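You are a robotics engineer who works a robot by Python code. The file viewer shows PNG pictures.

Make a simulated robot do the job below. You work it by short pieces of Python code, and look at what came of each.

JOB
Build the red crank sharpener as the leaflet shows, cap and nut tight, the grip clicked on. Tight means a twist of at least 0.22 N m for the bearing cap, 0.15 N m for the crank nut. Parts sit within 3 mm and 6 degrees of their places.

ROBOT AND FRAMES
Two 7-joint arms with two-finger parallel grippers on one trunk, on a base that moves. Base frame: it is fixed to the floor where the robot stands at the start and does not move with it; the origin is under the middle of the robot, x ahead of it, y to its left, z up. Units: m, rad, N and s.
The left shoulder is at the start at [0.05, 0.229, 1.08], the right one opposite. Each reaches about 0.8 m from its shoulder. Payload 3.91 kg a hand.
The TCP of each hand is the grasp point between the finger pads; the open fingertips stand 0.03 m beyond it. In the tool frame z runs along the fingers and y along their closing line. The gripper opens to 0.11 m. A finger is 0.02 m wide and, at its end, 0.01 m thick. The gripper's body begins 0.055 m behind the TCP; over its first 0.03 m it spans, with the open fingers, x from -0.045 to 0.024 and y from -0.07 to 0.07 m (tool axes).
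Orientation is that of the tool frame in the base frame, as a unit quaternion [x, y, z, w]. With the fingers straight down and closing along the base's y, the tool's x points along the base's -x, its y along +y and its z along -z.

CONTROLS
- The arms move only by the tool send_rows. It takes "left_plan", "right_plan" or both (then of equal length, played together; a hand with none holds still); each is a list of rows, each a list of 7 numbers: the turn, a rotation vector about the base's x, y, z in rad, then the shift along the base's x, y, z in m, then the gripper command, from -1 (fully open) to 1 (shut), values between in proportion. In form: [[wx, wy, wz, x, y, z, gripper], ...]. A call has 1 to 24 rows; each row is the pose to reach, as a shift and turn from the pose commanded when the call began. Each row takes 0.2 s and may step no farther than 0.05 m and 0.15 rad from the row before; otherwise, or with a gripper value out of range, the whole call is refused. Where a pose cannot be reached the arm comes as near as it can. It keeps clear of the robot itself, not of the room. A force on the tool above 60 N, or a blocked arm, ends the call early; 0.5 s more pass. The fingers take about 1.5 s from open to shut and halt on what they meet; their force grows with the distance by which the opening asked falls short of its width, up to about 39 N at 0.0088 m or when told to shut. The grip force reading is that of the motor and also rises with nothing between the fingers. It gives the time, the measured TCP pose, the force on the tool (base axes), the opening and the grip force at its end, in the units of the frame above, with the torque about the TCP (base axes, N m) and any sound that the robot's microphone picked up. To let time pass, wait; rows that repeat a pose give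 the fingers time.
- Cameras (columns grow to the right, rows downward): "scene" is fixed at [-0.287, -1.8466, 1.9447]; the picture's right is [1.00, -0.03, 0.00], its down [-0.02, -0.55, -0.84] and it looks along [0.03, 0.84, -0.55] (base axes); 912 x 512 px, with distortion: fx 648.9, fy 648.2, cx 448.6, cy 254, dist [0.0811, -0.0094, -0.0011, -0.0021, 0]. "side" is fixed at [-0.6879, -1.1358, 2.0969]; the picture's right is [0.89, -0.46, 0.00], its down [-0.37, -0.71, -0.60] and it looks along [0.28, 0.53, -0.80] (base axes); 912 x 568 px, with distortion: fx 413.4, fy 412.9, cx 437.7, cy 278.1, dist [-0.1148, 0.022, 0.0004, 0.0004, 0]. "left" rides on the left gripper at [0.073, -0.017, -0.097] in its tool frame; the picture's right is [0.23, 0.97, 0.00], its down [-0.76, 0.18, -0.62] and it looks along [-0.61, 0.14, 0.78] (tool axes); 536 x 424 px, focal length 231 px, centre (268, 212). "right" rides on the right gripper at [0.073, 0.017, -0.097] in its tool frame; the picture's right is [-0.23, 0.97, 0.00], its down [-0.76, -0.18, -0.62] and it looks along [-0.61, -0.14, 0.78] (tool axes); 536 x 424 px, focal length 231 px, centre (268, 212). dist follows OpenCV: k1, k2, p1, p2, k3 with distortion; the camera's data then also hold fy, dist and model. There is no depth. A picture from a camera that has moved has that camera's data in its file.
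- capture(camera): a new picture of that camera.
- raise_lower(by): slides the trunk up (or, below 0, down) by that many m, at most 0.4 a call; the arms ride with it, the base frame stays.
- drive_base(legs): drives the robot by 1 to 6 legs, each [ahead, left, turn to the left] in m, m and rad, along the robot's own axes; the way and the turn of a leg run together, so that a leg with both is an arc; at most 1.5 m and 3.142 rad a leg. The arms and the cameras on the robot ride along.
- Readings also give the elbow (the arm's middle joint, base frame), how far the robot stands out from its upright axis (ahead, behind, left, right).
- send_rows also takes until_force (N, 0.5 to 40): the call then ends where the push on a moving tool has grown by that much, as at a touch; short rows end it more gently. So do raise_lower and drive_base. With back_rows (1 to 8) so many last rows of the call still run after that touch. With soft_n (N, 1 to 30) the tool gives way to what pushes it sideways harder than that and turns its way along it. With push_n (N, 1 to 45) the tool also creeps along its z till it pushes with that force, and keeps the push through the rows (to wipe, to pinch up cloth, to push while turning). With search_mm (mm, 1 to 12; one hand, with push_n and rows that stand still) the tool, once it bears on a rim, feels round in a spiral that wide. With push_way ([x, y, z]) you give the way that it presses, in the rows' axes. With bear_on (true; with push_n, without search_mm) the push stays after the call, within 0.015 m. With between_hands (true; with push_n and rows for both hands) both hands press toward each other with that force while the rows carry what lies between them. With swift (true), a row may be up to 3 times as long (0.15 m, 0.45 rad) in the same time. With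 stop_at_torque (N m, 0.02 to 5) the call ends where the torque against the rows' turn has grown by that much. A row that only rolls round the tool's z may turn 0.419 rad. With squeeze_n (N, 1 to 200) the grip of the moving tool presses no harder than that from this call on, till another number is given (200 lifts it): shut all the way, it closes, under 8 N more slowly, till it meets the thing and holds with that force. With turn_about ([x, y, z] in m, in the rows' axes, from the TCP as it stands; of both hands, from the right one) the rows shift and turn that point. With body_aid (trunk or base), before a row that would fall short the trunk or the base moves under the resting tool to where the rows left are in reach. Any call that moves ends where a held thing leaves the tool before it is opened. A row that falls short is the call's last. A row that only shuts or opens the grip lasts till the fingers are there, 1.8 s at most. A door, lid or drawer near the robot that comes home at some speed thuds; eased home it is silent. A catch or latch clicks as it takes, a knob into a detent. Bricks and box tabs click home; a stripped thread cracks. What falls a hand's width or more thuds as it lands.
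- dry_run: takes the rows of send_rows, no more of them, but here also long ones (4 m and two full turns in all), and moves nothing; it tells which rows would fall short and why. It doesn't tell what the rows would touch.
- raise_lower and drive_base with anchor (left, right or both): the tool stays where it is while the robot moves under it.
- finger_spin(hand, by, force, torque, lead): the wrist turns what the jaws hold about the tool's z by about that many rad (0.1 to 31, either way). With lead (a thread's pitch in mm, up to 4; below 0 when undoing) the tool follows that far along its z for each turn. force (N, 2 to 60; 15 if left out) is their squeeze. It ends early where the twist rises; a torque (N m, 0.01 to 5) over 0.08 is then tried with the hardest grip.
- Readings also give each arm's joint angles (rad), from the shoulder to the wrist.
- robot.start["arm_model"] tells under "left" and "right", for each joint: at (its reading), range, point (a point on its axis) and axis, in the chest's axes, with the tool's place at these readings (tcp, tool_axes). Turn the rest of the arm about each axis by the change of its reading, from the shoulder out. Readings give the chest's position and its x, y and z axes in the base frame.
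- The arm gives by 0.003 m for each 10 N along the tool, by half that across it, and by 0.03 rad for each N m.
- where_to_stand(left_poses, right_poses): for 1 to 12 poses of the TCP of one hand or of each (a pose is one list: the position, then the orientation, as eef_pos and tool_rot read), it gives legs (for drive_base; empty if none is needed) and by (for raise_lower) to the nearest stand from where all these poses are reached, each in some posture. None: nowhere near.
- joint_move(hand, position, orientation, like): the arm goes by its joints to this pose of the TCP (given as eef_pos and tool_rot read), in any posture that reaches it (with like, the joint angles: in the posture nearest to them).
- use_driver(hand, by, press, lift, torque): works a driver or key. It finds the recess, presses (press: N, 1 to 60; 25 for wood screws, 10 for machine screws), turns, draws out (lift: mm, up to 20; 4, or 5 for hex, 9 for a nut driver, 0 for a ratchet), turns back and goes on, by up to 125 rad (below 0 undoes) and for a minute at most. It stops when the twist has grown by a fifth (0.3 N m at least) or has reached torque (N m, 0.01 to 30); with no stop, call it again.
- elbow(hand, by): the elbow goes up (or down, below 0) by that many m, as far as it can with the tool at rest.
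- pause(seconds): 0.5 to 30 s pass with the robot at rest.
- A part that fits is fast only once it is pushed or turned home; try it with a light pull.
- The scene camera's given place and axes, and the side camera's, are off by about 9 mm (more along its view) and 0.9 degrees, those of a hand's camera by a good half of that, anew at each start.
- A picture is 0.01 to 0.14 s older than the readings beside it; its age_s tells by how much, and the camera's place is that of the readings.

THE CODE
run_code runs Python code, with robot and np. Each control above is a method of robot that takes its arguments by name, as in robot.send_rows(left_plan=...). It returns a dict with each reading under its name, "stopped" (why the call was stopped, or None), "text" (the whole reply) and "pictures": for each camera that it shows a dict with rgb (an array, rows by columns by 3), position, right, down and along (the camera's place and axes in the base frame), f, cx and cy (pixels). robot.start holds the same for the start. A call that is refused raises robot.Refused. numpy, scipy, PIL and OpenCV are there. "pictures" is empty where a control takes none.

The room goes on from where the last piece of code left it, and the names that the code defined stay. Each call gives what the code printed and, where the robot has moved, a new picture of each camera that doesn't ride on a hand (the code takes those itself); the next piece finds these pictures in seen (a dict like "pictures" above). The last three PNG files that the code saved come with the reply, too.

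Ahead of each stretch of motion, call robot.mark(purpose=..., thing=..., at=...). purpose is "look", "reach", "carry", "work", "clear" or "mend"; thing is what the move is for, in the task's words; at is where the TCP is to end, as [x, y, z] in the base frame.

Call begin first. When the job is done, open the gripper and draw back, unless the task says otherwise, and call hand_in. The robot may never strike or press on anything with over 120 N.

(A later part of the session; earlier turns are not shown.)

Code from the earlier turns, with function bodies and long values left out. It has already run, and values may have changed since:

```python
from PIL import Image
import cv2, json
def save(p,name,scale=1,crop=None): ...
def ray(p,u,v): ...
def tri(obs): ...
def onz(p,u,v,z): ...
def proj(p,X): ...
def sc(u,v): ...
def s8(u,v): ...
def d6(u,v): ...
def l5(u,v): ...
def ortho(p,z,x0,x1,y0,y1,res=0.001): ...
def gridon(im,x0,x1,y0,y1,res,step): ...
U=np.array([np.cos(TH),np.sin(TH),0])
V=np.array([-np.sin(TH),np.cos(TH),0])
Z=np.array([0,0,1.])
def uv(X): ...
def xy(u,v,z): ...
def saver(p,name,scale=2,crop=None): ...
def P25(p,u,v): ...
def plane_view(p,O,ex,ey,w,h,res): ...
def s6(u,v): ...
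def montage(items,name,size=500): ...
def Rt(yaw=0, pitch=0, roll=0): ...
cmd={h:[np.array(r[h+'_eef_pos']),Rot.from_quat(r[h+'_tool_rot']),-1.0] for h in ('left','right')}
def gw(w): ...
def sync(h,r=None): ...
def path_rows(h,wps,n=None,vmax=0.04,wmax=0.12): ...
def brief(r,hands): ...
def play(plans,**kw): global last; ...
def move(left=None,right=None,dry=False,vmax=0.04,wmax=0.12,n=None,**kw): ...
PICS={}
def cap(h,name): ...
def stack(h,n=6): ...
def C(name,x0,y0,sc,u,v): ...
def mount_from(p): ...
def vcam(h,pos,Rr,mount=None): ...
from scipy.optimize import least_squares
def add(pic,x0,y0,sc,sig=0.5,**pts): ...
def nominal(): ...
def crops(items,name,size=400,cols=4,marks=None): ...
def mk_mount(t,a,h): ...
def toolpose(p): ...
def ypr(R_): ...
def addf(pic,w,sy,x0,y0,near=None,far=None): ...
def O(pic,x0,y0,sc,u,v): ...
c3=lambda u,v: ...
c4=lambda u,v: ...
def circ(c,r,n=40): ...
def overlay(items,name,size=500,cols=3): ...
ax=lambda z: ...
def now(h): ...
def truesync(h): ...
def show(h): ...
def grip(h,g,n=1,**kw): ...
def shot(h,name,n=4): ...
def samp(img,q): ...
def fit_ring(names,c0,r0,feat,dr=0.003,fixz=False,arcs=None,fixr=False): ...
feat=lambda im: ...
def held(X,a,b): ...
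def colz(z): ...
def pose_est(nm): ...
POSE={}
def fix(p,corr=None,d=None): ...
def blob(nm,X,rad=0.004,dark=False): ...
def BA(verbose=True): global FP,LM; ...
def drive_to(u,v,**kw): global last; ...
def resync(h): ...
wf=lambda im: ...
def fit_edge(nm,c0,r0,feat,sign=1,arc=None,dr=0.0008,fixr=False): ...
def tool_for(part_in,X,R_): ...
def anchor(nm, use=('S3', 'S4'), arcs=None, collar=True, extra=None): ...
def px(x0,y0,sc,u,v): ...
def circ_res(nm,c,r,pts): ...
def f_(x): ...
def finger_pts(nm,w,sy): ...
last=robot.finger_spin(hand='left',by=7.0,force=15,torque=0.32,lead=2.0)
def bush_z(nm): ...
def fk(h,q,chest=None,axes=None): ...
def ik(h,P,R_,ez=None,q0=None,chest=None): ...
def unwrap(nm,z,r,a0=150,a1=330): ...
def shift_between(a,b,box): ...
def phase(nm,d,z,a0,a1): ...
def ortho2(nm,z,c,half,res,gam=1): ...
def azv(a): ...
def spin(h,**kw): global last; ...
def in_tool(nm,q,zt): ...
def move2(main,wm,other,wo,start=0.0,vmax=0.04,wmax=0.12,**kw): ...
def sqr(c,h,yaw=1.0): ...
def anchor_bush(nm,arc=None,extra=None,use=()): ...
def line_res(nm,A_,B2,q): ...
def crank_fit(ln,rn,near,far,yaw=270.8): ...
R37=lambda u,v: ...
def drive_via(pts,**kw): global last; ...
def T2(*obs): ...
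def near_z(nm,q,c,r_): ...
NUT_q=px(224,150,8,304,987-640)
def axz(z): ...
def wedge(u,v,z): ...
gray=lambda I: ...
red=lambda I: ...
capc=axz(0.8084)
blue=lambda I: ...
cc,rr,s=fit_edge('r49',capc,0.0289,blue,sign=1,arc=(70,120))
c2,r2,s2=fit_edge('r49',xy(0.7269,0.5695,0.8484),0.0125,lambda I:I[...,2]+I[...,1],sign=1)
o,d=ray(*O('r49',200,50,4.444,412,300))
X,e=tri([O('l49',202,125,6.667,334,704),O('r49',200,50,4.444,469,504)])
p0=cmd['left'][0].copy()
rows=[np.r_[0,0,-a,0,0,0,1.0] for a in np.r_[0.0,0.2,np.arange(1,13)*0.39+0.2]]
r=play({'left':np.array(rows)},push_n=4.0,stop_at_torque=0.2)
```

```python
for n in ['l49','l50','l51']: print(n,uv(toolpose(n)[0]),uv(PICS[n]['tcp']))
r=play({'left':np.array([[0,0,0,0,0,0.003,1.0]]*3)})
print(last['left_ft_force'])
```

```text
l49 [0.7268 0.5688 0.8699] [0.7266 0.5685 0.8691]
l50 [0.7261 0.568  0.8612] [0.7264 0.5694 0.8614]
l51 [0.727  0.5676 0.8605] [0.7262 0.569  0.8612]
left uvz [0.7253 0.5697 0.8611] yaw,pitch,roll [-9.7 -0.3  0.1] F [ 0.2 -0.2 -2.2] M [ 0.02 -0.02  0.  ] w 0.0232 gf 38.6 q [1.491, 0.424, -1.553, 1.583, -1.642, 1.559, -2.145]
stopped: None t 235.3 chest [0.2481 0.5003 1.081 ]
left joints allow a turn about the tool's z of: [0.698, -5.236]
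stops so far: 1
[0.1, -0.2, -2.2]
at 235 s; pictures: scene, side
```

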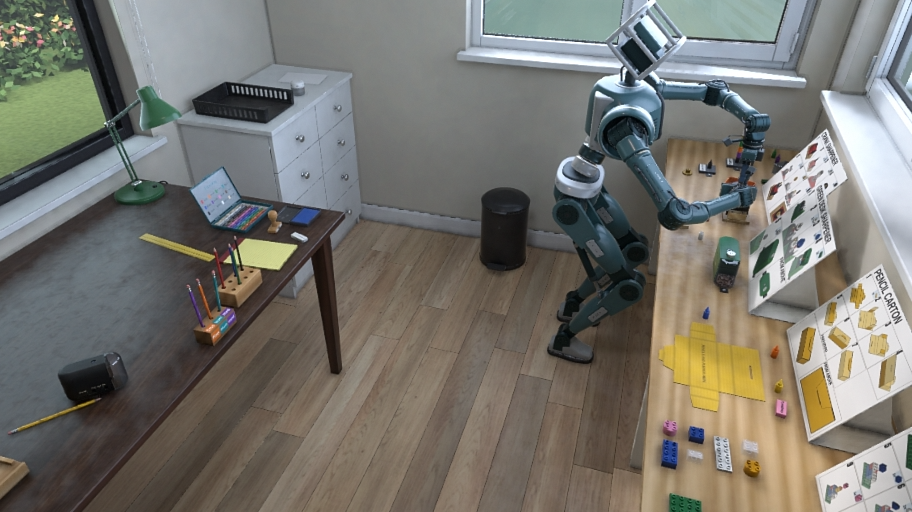

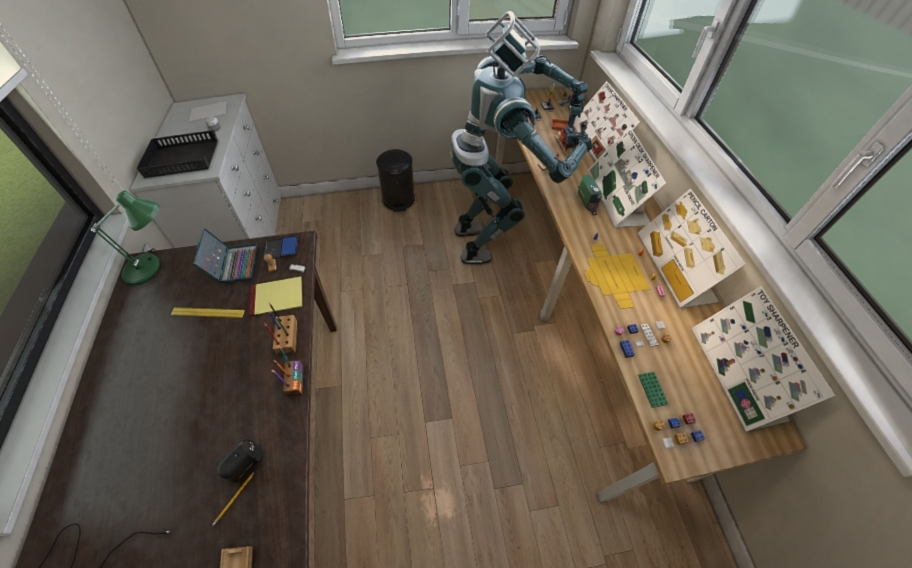

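```python
robot.mark(purpose='work',thing='crank nut',at=[float(x) for x in xy(0.7266,0.5692,0.858)])
r=spin('left',by=22.0,force=20,torque=0.22,lead=1.0)
print(r['text'][:700])
shot('left','l52'); shot('right','r52')
crops([('l52',262,185,70),('r52',290,110,60),('r52',290,150,90)],'a.png',size=600,cols=3)
```

```text
left uvz [0.7271 0.5697 0.8593] yaw,pitch,roll [-30.1  -0.2   0.2] F [ 0.5 -0.7  0.3] M [ 0.01 -0.01  0.01] w 0.0369 gf 0.0 q [1.461, 0.421, -1.518, 1.58, -1.67, 1.583, -2.505]
stopped: None t 301.2 chest [0.248  0.5003 1.081 ]
stops so far: 1
fingers rolled: 19.199
strokes: 7
clock: 301.2
left_eef_pos: [0.8749, 0.2963, 0.8593]
left_tool_rot: [0.418, 0.908, 0.002, -0.001]
left_ft_force: [0.2, -0.8, 0.3]
left_mean force: [-0.1, -0.28, 0.18]
left_moment: [0.01, -0.01, 0.01]
left_gripper_width: 0.0369
left_gripper_force: 0.0
left_joint angles: [1.461, 0.421, -1.518, 1.58, -1.67, 1.583, -2.505]
left_elbow: [0.836, 0.5947, 1.051]
right_eef_pos: [0.828, 0.2368, 0.8261]
right_tool_rot: [0.66, 0.468, 0.48, -0.339]
right_ft_force: [0.3, -0.5, 1.1]
right_mean force: [-0.05, 0.25, 0.28]
right_moment: [0.0, 0.02, 0.01]
right_gripper_width: 0.0149
right_gripper_force: 39.3
right_joint angles: [0.798, 0.621, -1.105, 1.613, -1.045, 0.771, -1.26]
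right_elbow: [0.4975, -0.0623, 0.
at 301 s; pictures: scene, side, a.png
```

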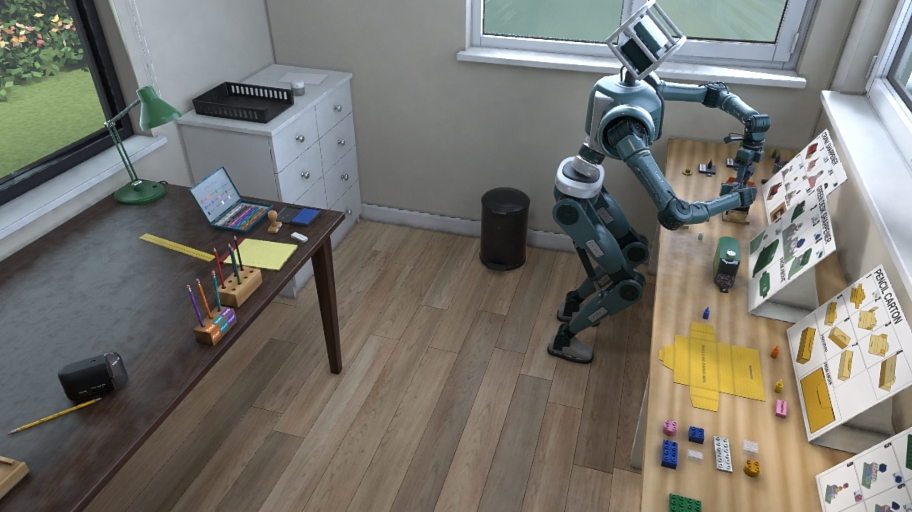

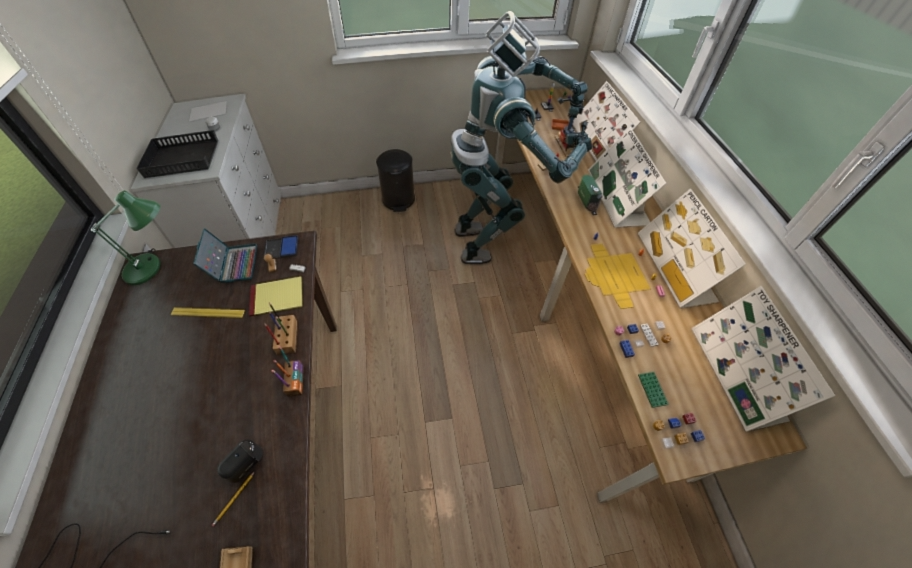

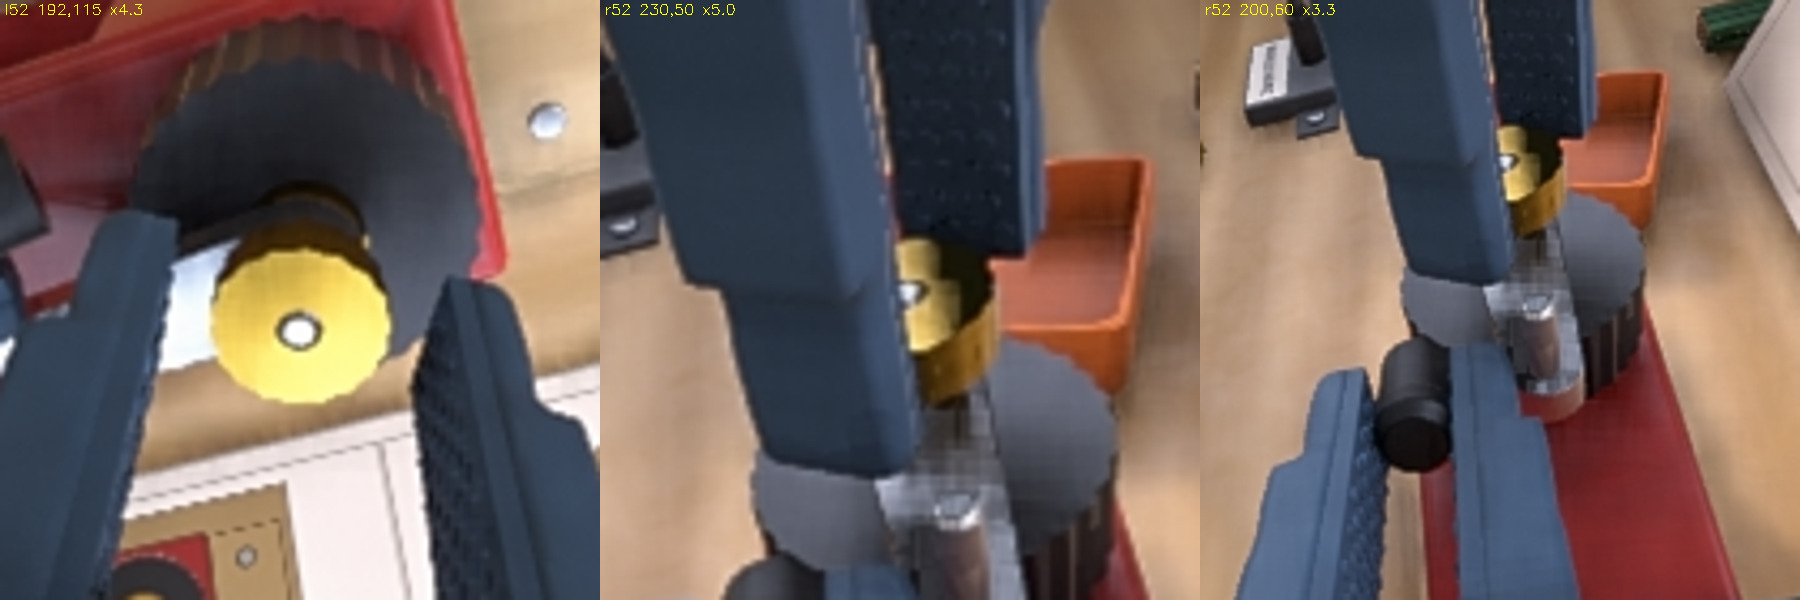

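```python
print(r['text'][700:])
anchor('l52',collar=False)
POSE['r52']=POSE['r49']
X,e=tri([O('l52',192,115,600/140,299,330),O('r52',230,50,5,307,293)]); print('nut top',uv(X),e)
q=O('r52',200,60,600/180,337,306); o,d=ray(*q)
for z in [0.832,0.834,0.836,0.838]: print(z,uv(o+d*(z-o[2])/d[2]))
print(uv(fix('l52')['P']))
saver(PICS['l52'],'a.png')
```

```text
9025]
trunk travel left (down, up): [-0.3, 0.203]
robot x, y, heading: [0.401, 0.3877, -0.34]
stands out: [0.527, 0.295, 0.397, 0.468]
chest position: [0.3999, 0.3897, 1.081]
chest axes: [[0.9418, -0.3362, 0.0], [0.3362, 0.9418, 0.0], [0.0, 0.0, 1.0]]
stops so far: 1
fingers rolled: 19.199
strokes: 7
l52 anchored on 2 shift [0.     0.0002 0.0001] res [ 0.  -0.4  0.1  0.5]
nut top [0.7269 0.5691 0.8354] [0.0001744617300035758, 0.00017446173000344514]
0.832 [0.7275 0.5291 0.832 ]
0.834 [0.7273 0.5269 0.834 ]
0.836 [0.7272 0.5248 0.836 ]
0.838 [0.7271 0.5226 0.838 ]
[0.7271 0.5691 0.8592]
at 301 s; pictures: a.png
```

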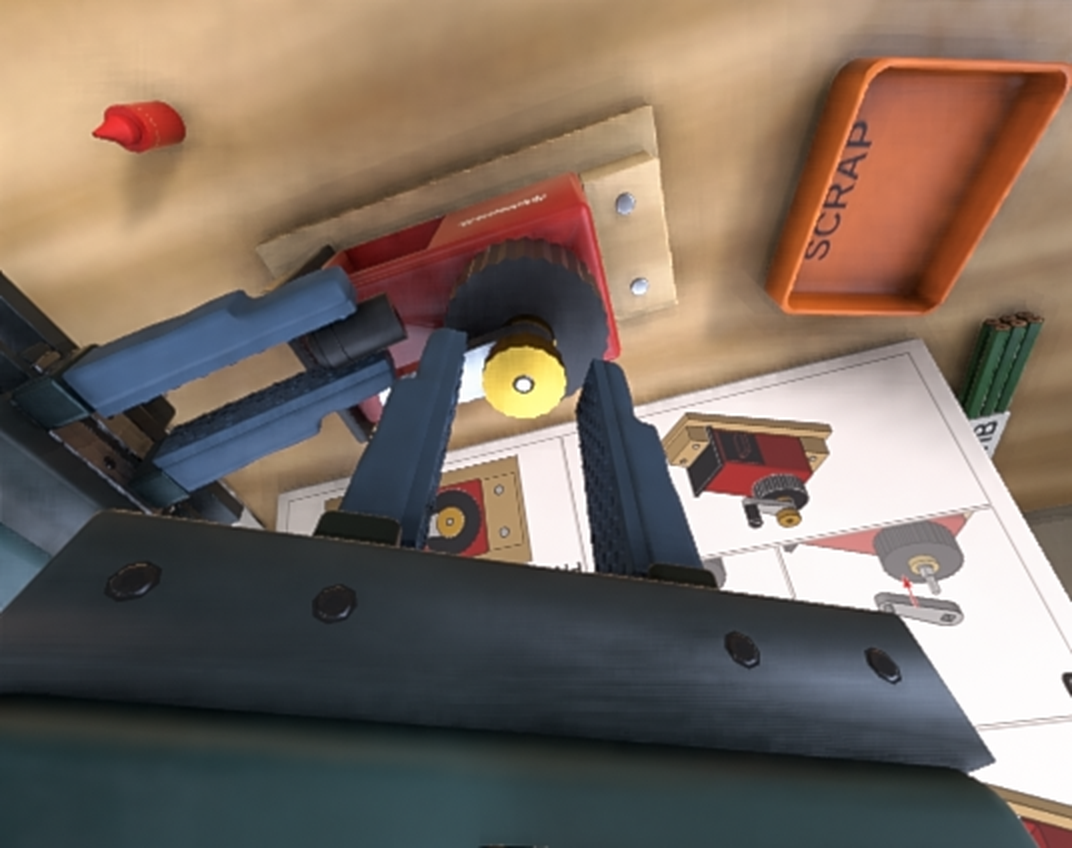

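```python
robot.mark(purpose='work',thing='crank nut',at=[float(x) for x in xy(0.7268,0.5692,0.858)])
r=spin('left',by=19.0,force=20,torque=0.22,lead=1.0)
print(r['text'][:500]); print({k:r[k] for k in r if k not in('text','pictures') and not k.startswith(('left','right'))})
shot('left','l53'); shot('right','r53')
crops([('l53',262,185,70),('r53',290,110,60),('r53',290,150,90)],'a.png',size=600,cols=3)
```

```text
left uvz [0.7259 0.5689 0.8589] yaw,pitch,roll [ 7.2 -0.   0.2] F [ 0.2 -0.2  0.3] M [ 0.03  0.03 -0.02] w 0.0373 gf 0.0 q [1.443, 0.421, -1.497, 1.585, -1.689, 1.597, -1.854]
stopped: the twist at the wrist rose to the torque asked for t 324.6 chest [0.248  0.5003 1.081 ]
stops so far: 1
fingers rolled: 2.548
strokes: 3
stopped: the twist at the wrist rose to the torque asked for
clock: 324.6
left_eef_pos: [0.8735, 0.296, 0.8589]
left_tool_rot: [0.106, 0.994, 0.002, 0.0]
left_ft_force: [0.1, -0.3, 0.3]
left_mean force: [0.16, 0.2, -0.16]
left_moment: [0.04, 0.02, -0.02]
left_gripper_width: 0.0373
left_gripper_force: 0.0
left_joint angles: [1.443, 0.421, -1.497, 1.585, -1.689, 1.597, -1.854]
left_elbow: [0.834, 0.5926, 1.0457]
right_eef_pos: [0.828, 0.2368, 0.8261]
right_tool_rot: [0.66, 0.468, 0.48, -0.339]
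right_ft_force: [0.4, 0.4, 0.3]
right_mean force: [-0.5, 0.22, 0
{'stopped': 'the twist at the wrist rose to the torque asked for', 'clock': 324.6, 'trunk travel left (down, up)': [-0.3, 0.203], 'robot x, y, heading': [0.401, 0.3877, -0.34], 'stands out': [0.524, 0.295, 0.398, 0.468], 'chest position': [0.3999, 0.3897, 1.081], 'chest axes': [[0.9418, -0.3362, 0.0], [0.3362, 0.9418, 0.0], [0.0, 0.0, 1.0]], 'stops so far': 1, 'fingers rolled': 2.548, 'strokes': 3}
at 325 s; pictures: scene, side, a.png
```

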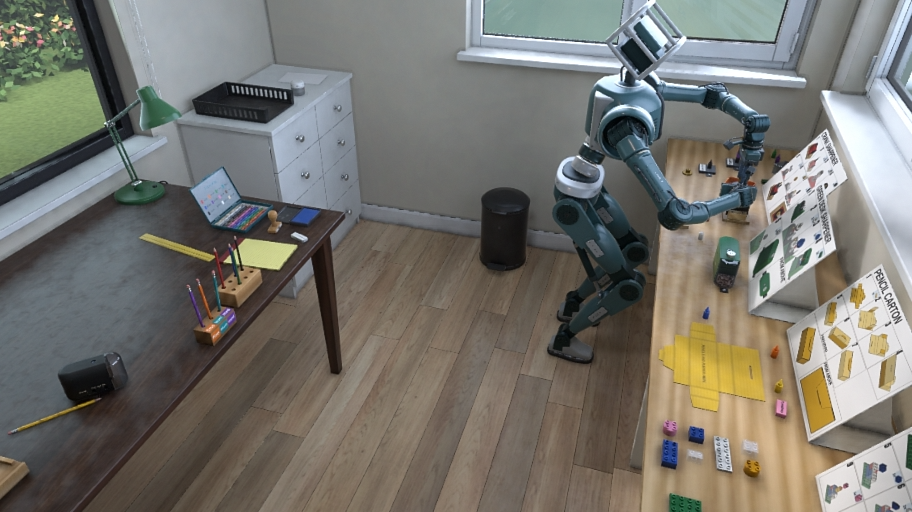

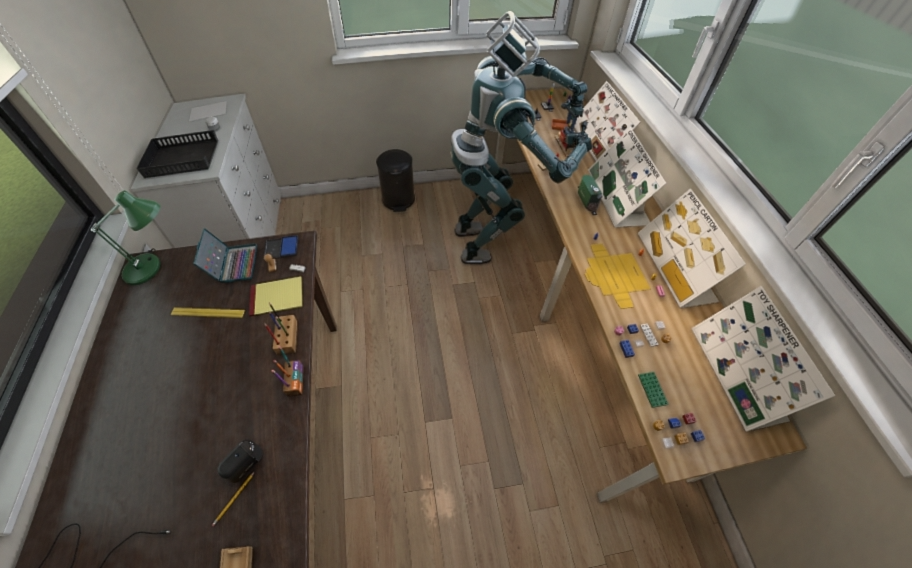

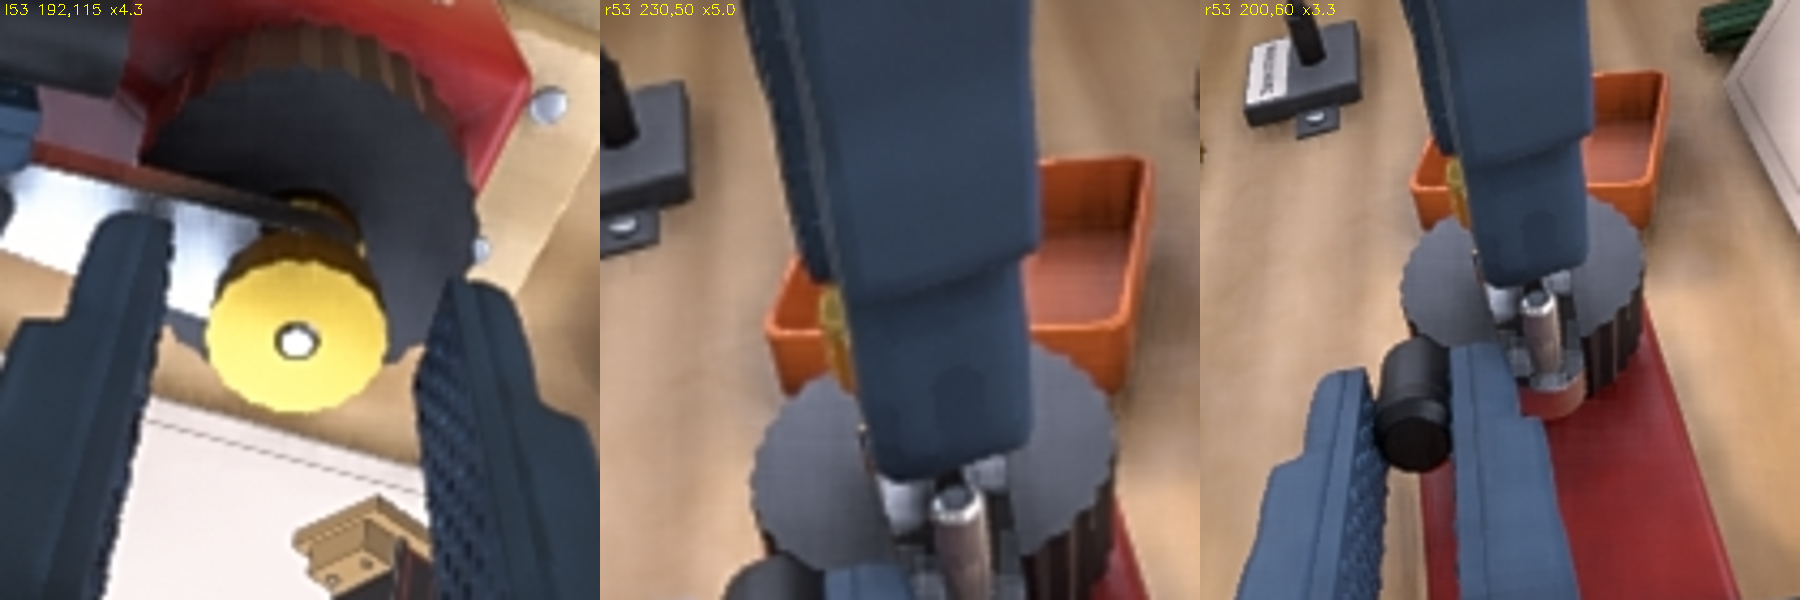

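```python
D0=xy(0.90,0.90,0.74)
good=[]
for n in PICS:
    try:
        p=fix(n)
    except Exception as e:
        continue
    d=(D0-p['position'])@p['along']
    if d<=0: continue
    q=proj(p,D0)[0]
    if 10<q[0]<526 and 5<q[1]<414: good.append((n,q.round(),round(float(np.linalg.norm(D0-p['position'])),2),uv(p['position']).round(2)))
for g in good: print(g)
```

```text
('l0', array([337., 306.]), 0.93, array([0.37, 0.27, 1.18]))
('l1', array([365., 181.]), 0.56, array([0.69, 0.63, 1.18]))
('l3', array([418., 194.]), 0.35, array([0.62, 0.77, 0.91]))
('r8', array([502., 198.]), 0.49, array([0.65, 0.58, 1.03]))
('l4', array([418., 194.]), 0.35, array([0.62, 0.77, 0.91]))
('l5', array([419., 194.]), 0.35, array([0.62, 0.77, 0.91]))
('l6', array([419., 194.]), 0.35, array([0.62, 0.77, 0.91]))
('l7', array([418., 193.]), 0.35, array([0.62, 0.77, 0.91]))
('l8', array([418., 193.]), 0.35, array([0.62, 0.77, 0.91]))
('l9', array([418., 194.]), 0.35, array([0.62, 0.77, 0.91]))
('r14', array([522., 214.]), 0.48, array([0.65, 0.58, 0.99]))
('l10', array([418., 194.]), 0.35, array([0.62, 0.77, 0.91]))
('l11', array([383., 287.]), 0.54, array([0.55, 0.59, 1.01]))
('l18', array([354., 277.]), 0.47, array([0.56, 0.69, 1.  ]))
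('l19', array([394., 216.]), 0.39, array([0.6 , 0.76, 0.96]))
('l20', array([393., 216.]), 0.39, array([0.6 , 0.76, 0.96]))
('l21', array([393., 216.]), 0.39, array([0.6 , 0.76, 0.96]))
('l22', array([393., 216.]), 0.39, array([0.6 , 0.76, 0.96]))
('l23', array([393., 216.]), 0.39, array([0.6 , 0.76, 0.96]))
('r27', array([491., 225.]), 0.65, array([0.61, 0.36, 0.95]))
('l24', array([296., 314.]), 0.51, array([0.68, 0.51, 0.97]))
('r28', array([491., 225.]), 0.65, array([0.61, 0.36, 0.95]))
('l25', array([299., 336.]), 0.49, array([0.68, 0.51, 0.93]))
('r29', array([491., 225.]), 0.65, array([0.61, 0.36, 0.95]))
('l26', array([300., 336.]), 0.49, array([0.68, 0.51, 0.93]))
('r30', array([491., 225.]), 0.65, array([0.61, 0.36, 0.95]))
('l27', array([296., 339.]), 0.49, array([0.68, 0.51, 0.93]))
('r31', array([491., 225.]), 0.65, array([0.61, 0.36, 0.95]))
('l28', array([298., 340.]), 0.49, array([0.67, 0.51, 0.92]))
('r32', array([491., 225.]), 0.65, array([0.61, 0.36, 0.95]))
('l29', array([315., 340.]), 0.48, array([0.67, 0.52, 0.92]))
('r33', array([491., 225.]), 0.65, array([0.61, 0.36, 0.95]))
('l30', array([334., 338.]), 0.48, array([0.67, 0.52, 0.92]))
('r34', array([491., 225.]), 0.65, array([0.61, 0.36, 0.95]))
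('r37', array([483., 209.]), 0.63, array([0.57, 0.4 , 0.94]))
('r38', array([483., 209.]), 0.63, array([0.57, 0.4 , 0.94]))
('r39', array([483., 209.]), 0.63, array([0.57, 0.4 , 0.94]))
('r47', array([373.,  26.]), 0.57, array([0.72, 0.4 , 0.94]))
('r48', array([372.,  26.]), 0.57, array([0.72, 0.4 , 0.94]))
('r49', array([375.,  22.]), 0.54, array([0.72, 0.42, 0.93]))
('r50', array([375.,  23.]), 0.54, array([0.72, 0.42, 0.93]))
('l51', array([487., 265.]), 0.47, array([0.65, 0.57, 0.95]))
('r51', array([375.,  23.]), 0.54, array([0.72, 0.42, 0.93]))
('r52', array([375.,  22.]), 0.54, array([0.72, 0.42, 0.93]))
('l53', array([415., 298.]), 0.48, array([0.65, 0.55, 0.95]))
('r53', array([375.,  23.]), 0.54, array([0.72, 0.42, 0.93]))
at 325 s; pictures: none, as the robot has not moved
```

```python
ns=['l1','l3','l19','r8','r14','r27','r37','r53']
crops([(n,*proj(fix(n),D0)[0],int(np.clip(0.07*231/np.linalg.norm(D0-fix(n)['position'])*1.5,35,70))) for n in ns],'a.png',size=450,cols=4)
saver(PICS['l3'],'b.png',scale=2.5)
```

```text
at 325 s; pictures: a.png, b.png
```

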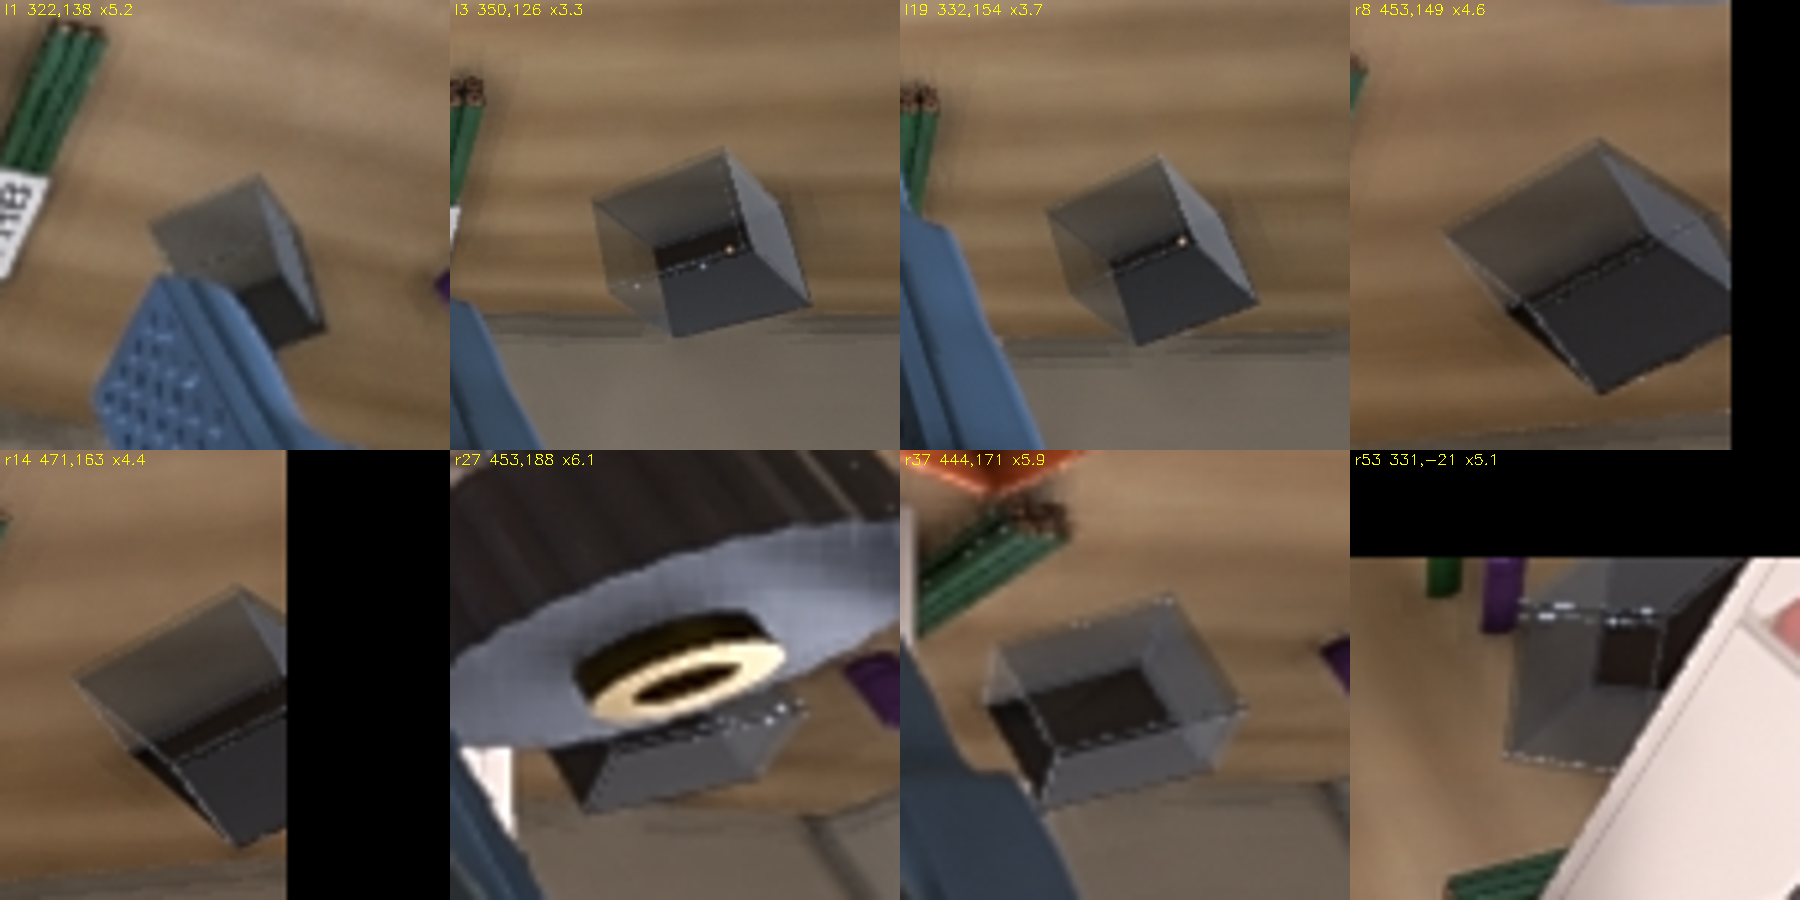

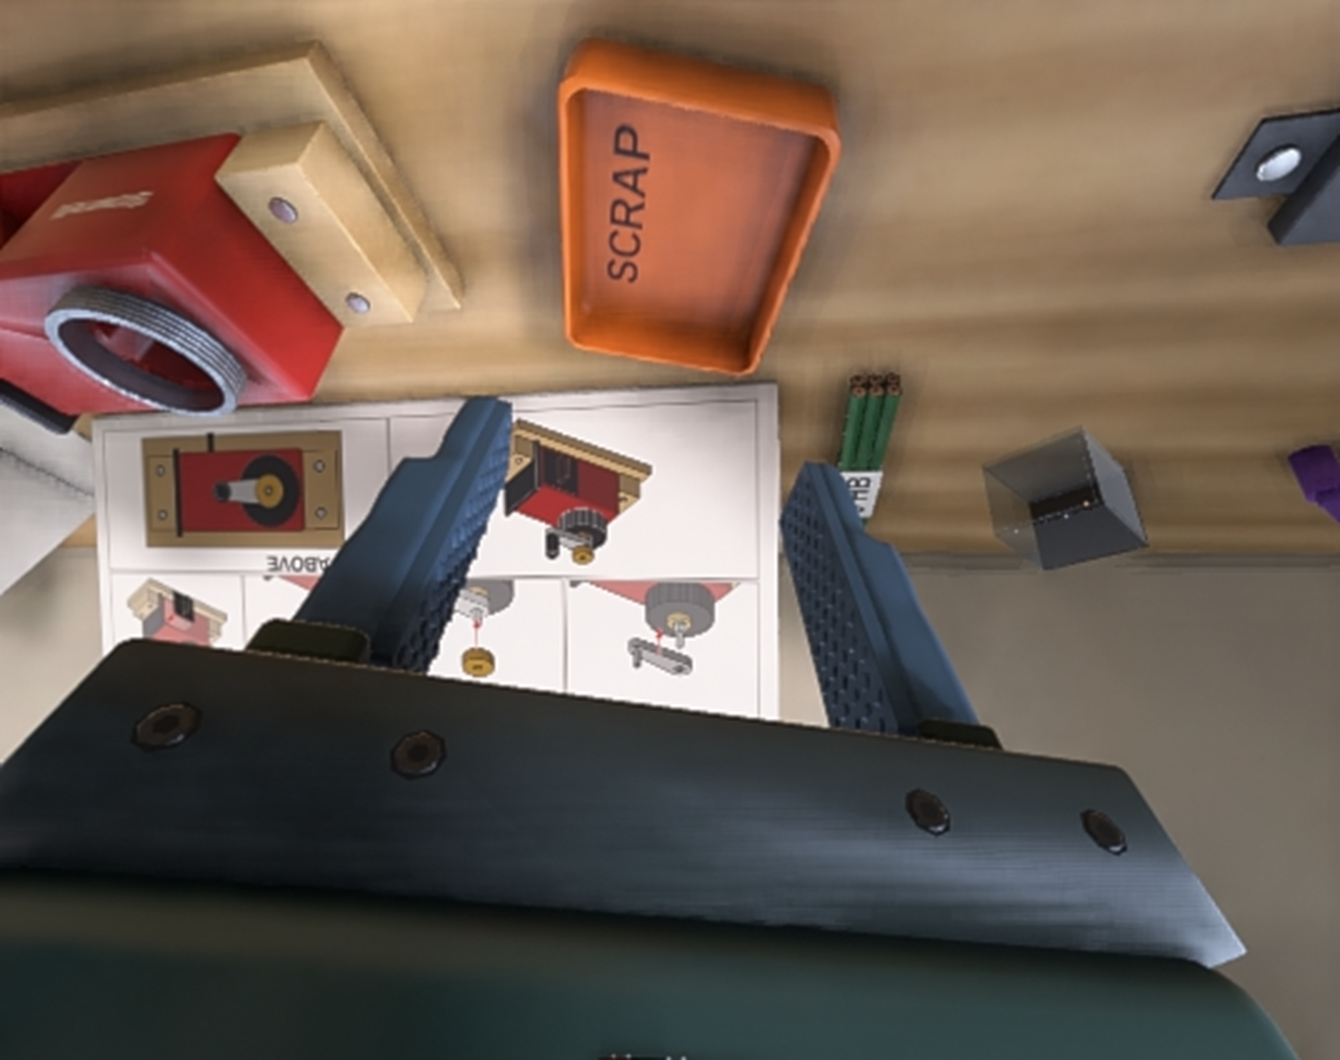

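```python
sc3=450/136
ZT=0.7165
obsD={'l3':(350,126,450/136,{'A':(143,202),'B':(273,148),'C':(300,250),'D':(160,293),'E':(225,337),'F':(362,303),'G':(330,203),'H':(205,247)}),
      'l19':(332,154,450/122,{'A':(147,212),'B':(260,155),'C':(289,240),'E':(237,346),'F':(361,302),'H':(211,262)}),
      'r8':(453,149,450/98,{'A':(94,235),'B':(250,138),'E':(252,394),'H':(157,310)}),
      'r37':(444,171,450/76,{'A':(98,193),'B':(270,146),'C':(348,258),'D':(158,305),'E':(145,358),'H':(86,255)}),
      'l1':(322,138,450/86,{'A':(149,222),'B':(259,174),'F':(328,328)})}
def dcorner(x,k):
    u,v,a,L,W,H=x; f=np.array([np.cos(a),np.sin(a)]); s=np.array([-np.sin(a),np.cos(a)])
    i,j,l={'A':(-1,-1,0),'B':(-1,1,0),'C':(-1,1,1),'D':(-1,-1,1),'E':(1,-1,1),'F':(1,1,1),'G':(1,1,0),'H':(1,-1,0)}[k]
    p=np.array([u,v])+i*L/2*f+j*W/2*s; return xy(p[0],p[1],ZT+l*H)
def res(x): return np.concatenate([proj(fix(n),dcorner(x,k))[0]-px(x0,y0,sc,*q) for n,(x0,y0,sc,o) in obsD.items() for k,q in o.items()])
s=least_squares(res,[0.9,0.9,0,0.05,0.05,0.05],loss='soft_l1',x_scale=[.01,.01,.1,.01,.01,.01]); DR=s.x
print(DR.round(4),np.degrees(DR[2]),np.round(s.fun,1))
for n in ['l0','l11','l18','r1','r2','l52','l53','l24']:
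    p=fix(n); print(n,uv(p['position']).round(3),proj(p,xy(0.697,0.51,0.76))[0].round())
ns=['l11','l18','r1','r2']
crops([(n,*proj(fix(n),xy(0.697,0.52,0.76))[0],60) for n in ns],'a.png',size=600,cols=2)
```

```text
[0.9203 0.9145 0.7428 0.0561 0.0492 0.0441] 42.557747440810616 [-0.3 -0.4 -0.3  0.3  0.2  0.1 -0.4  0.1 -0.  -0.2 -0.2 -0.1  0.4  1.3
  0.2  0.5  0.4 -0.3  0.1  0.3  2.1  1.2  1.  -0.6  0.  -0.3  0.7 -0.1
 -1.8 -0.1 -1.6  0.8 -1.8 -0.1 -1.4  0.3  0.2  0.3  0.8 -0.4  0.4 -0.1
  0.8  0.1  0.7 -0.2  0.9 -0.4 -0.6  0.2 -0.2 -0.  -0.1 -0.4]
l0 [0.375 0.27  1.18 ] [279. 233.]
l11 [0.554 0.586 1.009] [178. 162.]
l18 [0.564 0.692 0.998] [ 85. 153.]
r1 [0.549 0.344 1.149] [391. 113.]
r2 [0.466 0.349 1.052] [407. 188.]
l52 [0.654 0.595 0.953] [184. 130.]
l53 [0.652 0.546 0.952] [199.  81.]
l24 [0.677 0.511 0.974] [243.  48.]
at 325 s; pictures: a.png
```

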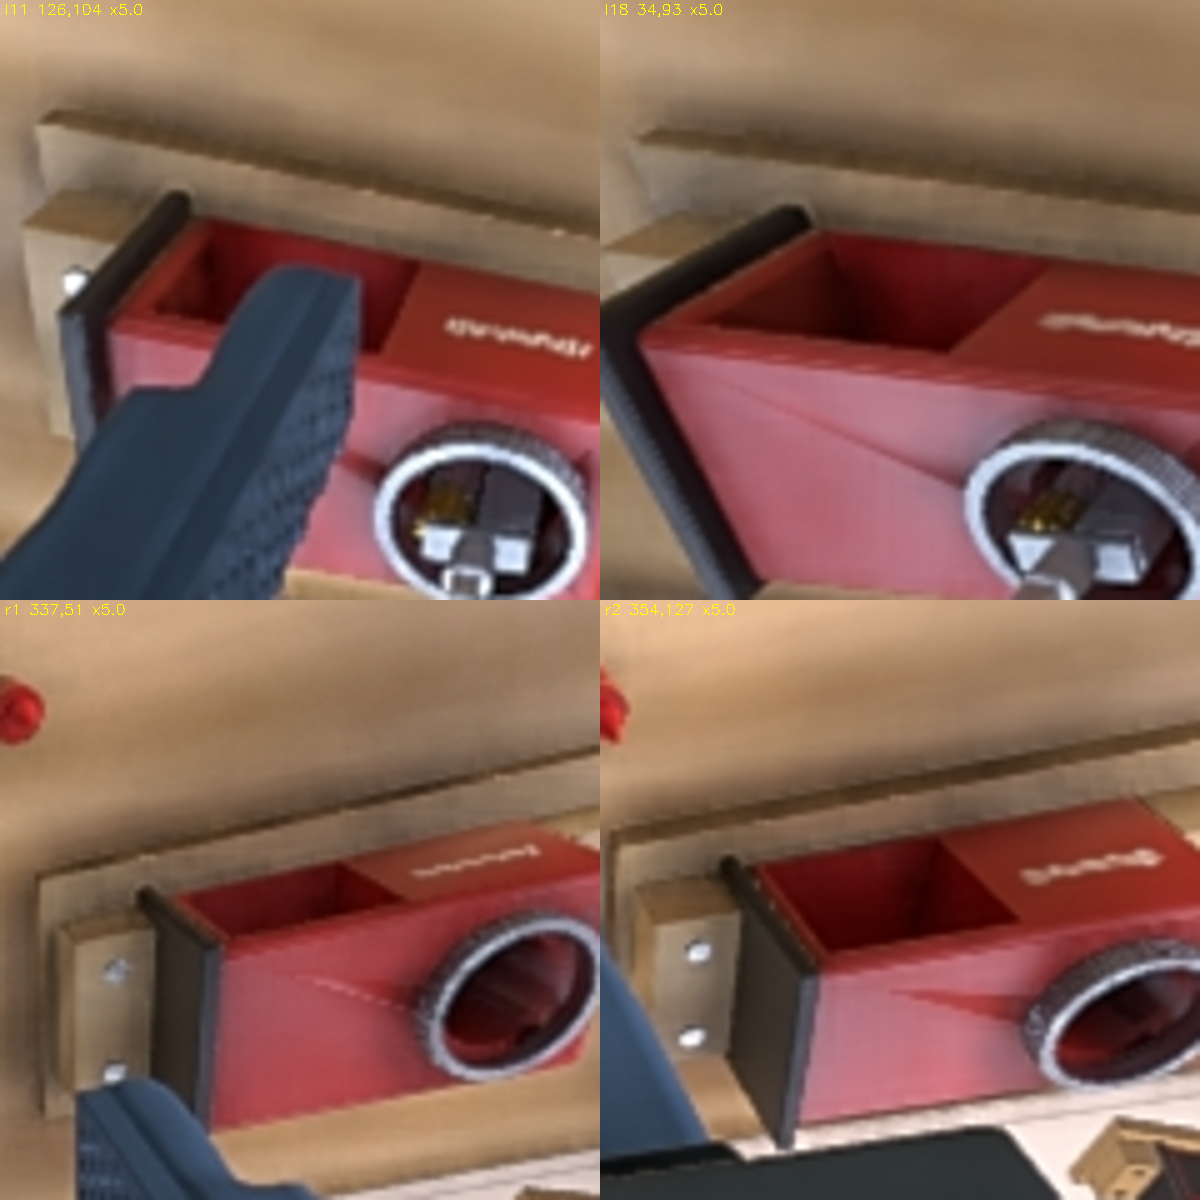

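```python
obsS={'r2':(354,127,5,{'bm':(165,266),'bp':(337,236),'tp':(419,318),'tm':(229,350)}),
'l18':(34,93,5,{'bm':(222,233),'bp':(451,263),'tp':(348,352),'tm':(103,323)}),
'l11':(126,104,5,{'bm':(210,222),'bp':(421,260),'tp':(380,353),'tm':(153,312)}),
'r1':(337,51,5,{'bm':(187,296),'bp':(341,262),'tp':(401,303),'tm':(236,336)})}
SL={}
for k in ['bm','bp','tp','tm']:
    X,e=tri([O(n,x0,y0,sc,*o[k]) for n,(x0,y0,sc,o) in obsS.items()]); SL[k]=X; print(k,uv(X),np.round(e,4))
# rectify the leaflet
def leaf(nm,v0,v1,s0,s1,res=0.0004):
    b=np.array([0.836,0.72]); t=np.array([0.98,0.99]); d=(t-b)/np.linalg.norm(t-b)
    vs=np.arange(v1,v0,-res); ss=np.arange(s1,s0,-res); S_,V_=np.meshgrid(ss,vs,indexing='ij')
    P=(b[0]+S_*d[0])[...,None]*U+V_[...,None]*V+(b[1]+S_*d[1])[...,None]*Z
    q=proj(fix(nm),P.reshape(-1,3)).reshape(*S_.shape,2).astype(np.float32)
    return cv2.remap(PICS[nm]['rgb'].astype(np.float32),q[...,0],q[...,1],cv2.INTER_CUBIC).clip(0,255).astype(np.uint8)
Image.fromarray(leaf('l48',0.34,0.77,0,0.30,0.0003)).save('a.png')
for n in PICS:
    try: p=fix(n)
    except: continue
    X=xy(0.905,0.40,0.85); 
    if (X-p['position'])@p['along']>0:
        q=proj(p,X)[0]
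        if 10<q[0]<526 and 5<q[1]<300: print(n,q.round(),round(float(np.linalg.norm(X-p['position'])),2),end='; ')
```

```text
bm [0.6933 0.4906 0.7364] [0.0015 0.0004 0.0001 0.0015]
bp [0.6936 0.5411 0.7356] [0.0008 0.0011 0.0011 0.0009]
tp [0.6948 0.5407 0.7795] [0.0009 0.0007 0.0007 0.001 ]
tm [0.6955 0.492  0.7784] [0.0006 0.0003 0.0004 0.0008]
l0 [198. 292.] 0.64; l1 [ 90. 159.] 0.46; r1 [338. 251.] 0.47; l2 [150. 106.] 0.25; l3 [ 66. 263.] 0.47; r8 [162. 291.] 0.36; l4 [ 66. 263.] 0.47; l5 [ 66. 263.] 0.47; l6 [ 68. 263.] 0.47; l7 [ 66. 263.] 0.47; l8 [ 65. 263.] 0.47; l9 [ 66. 263.] 0.47; l10 [ 66. 263.] 0.47; r21 [439. 275.] 0.33; l19 [ 60. 289.] 0.48; l20 [ 59. 290.] 0.48; l21 [ 59. 290.] 0.48; l22 [ 60. 289.] 0.48; l23 [ 59. 289.] 0.48; r27 [245. 276.] 0.31; r28 [245. 276.] 0.31; r29 [245. 276.] 0.31; r30 [245. 276.] 0.31; r31 [245. 276.] 0.31; r32 [245. 276.] 0.31; r33 [245. 276.] 0.31; r34 [245. 276.] 0.31; r37 [229. 275.] 0.35; r38 [229. 275.] 0.35; r39 [229. 275.] 0.35; r40 [492. 208.] 0.27;
at 325 s; pictures: a.png
```

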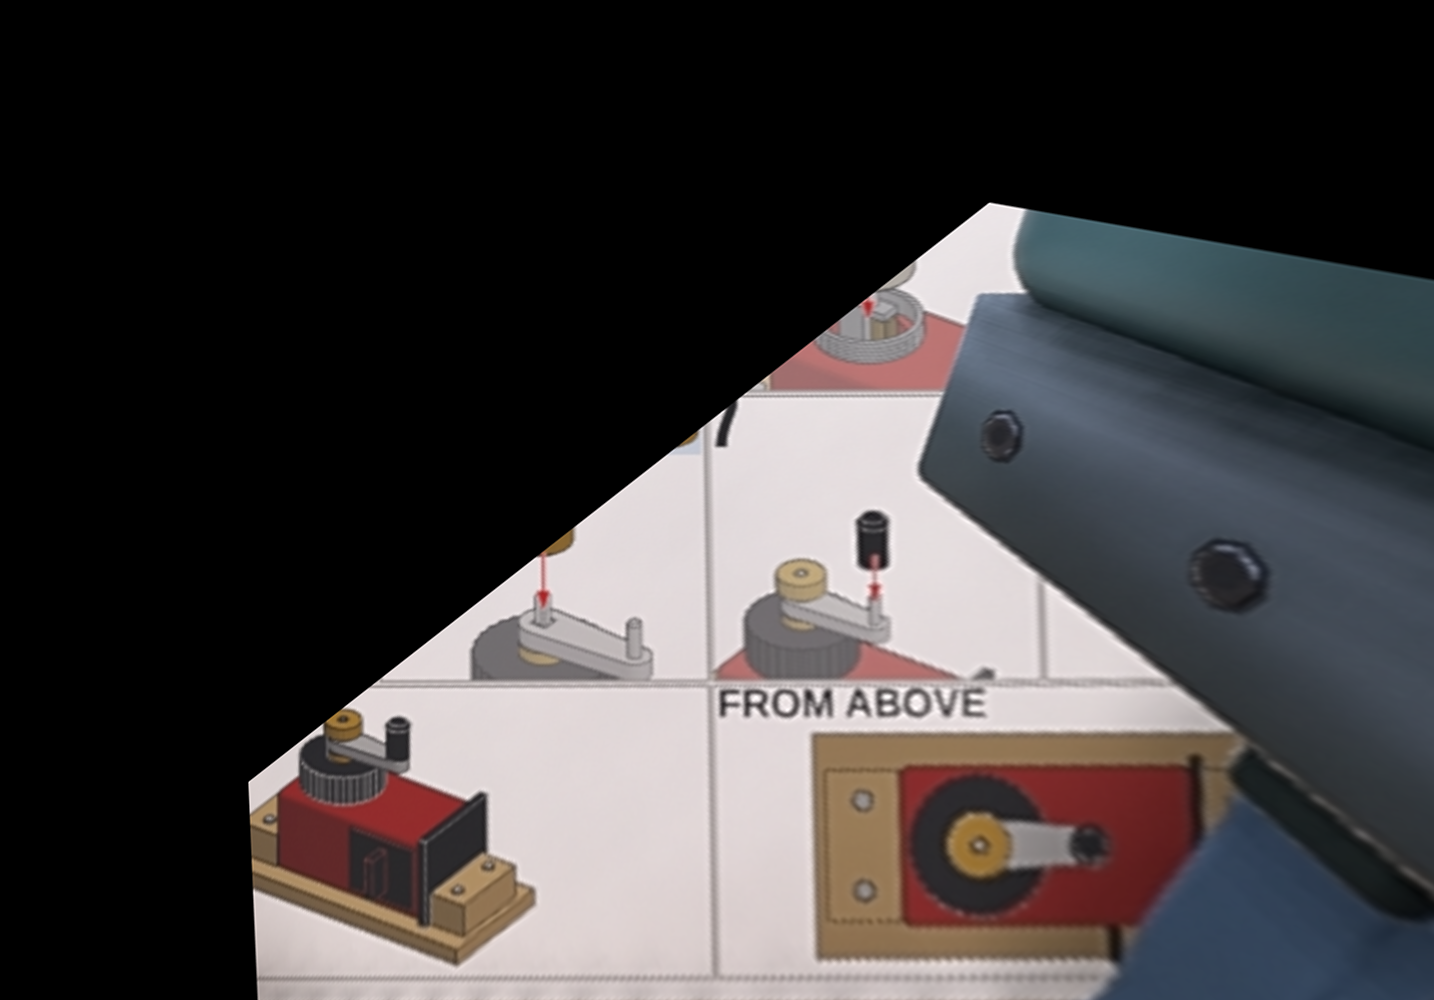

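```python
ims=[leaf(n,0.34,0.57,0,0.20,0.0004) for n in ['l2','r8','r27','r37','l1','r21']]
Image.fromarray(np.vstack([np.hstack(ims[:3]),np.hstack(ims[3:])])).save('a.png')
```

```text
at 325 s; pictures: a.png
```

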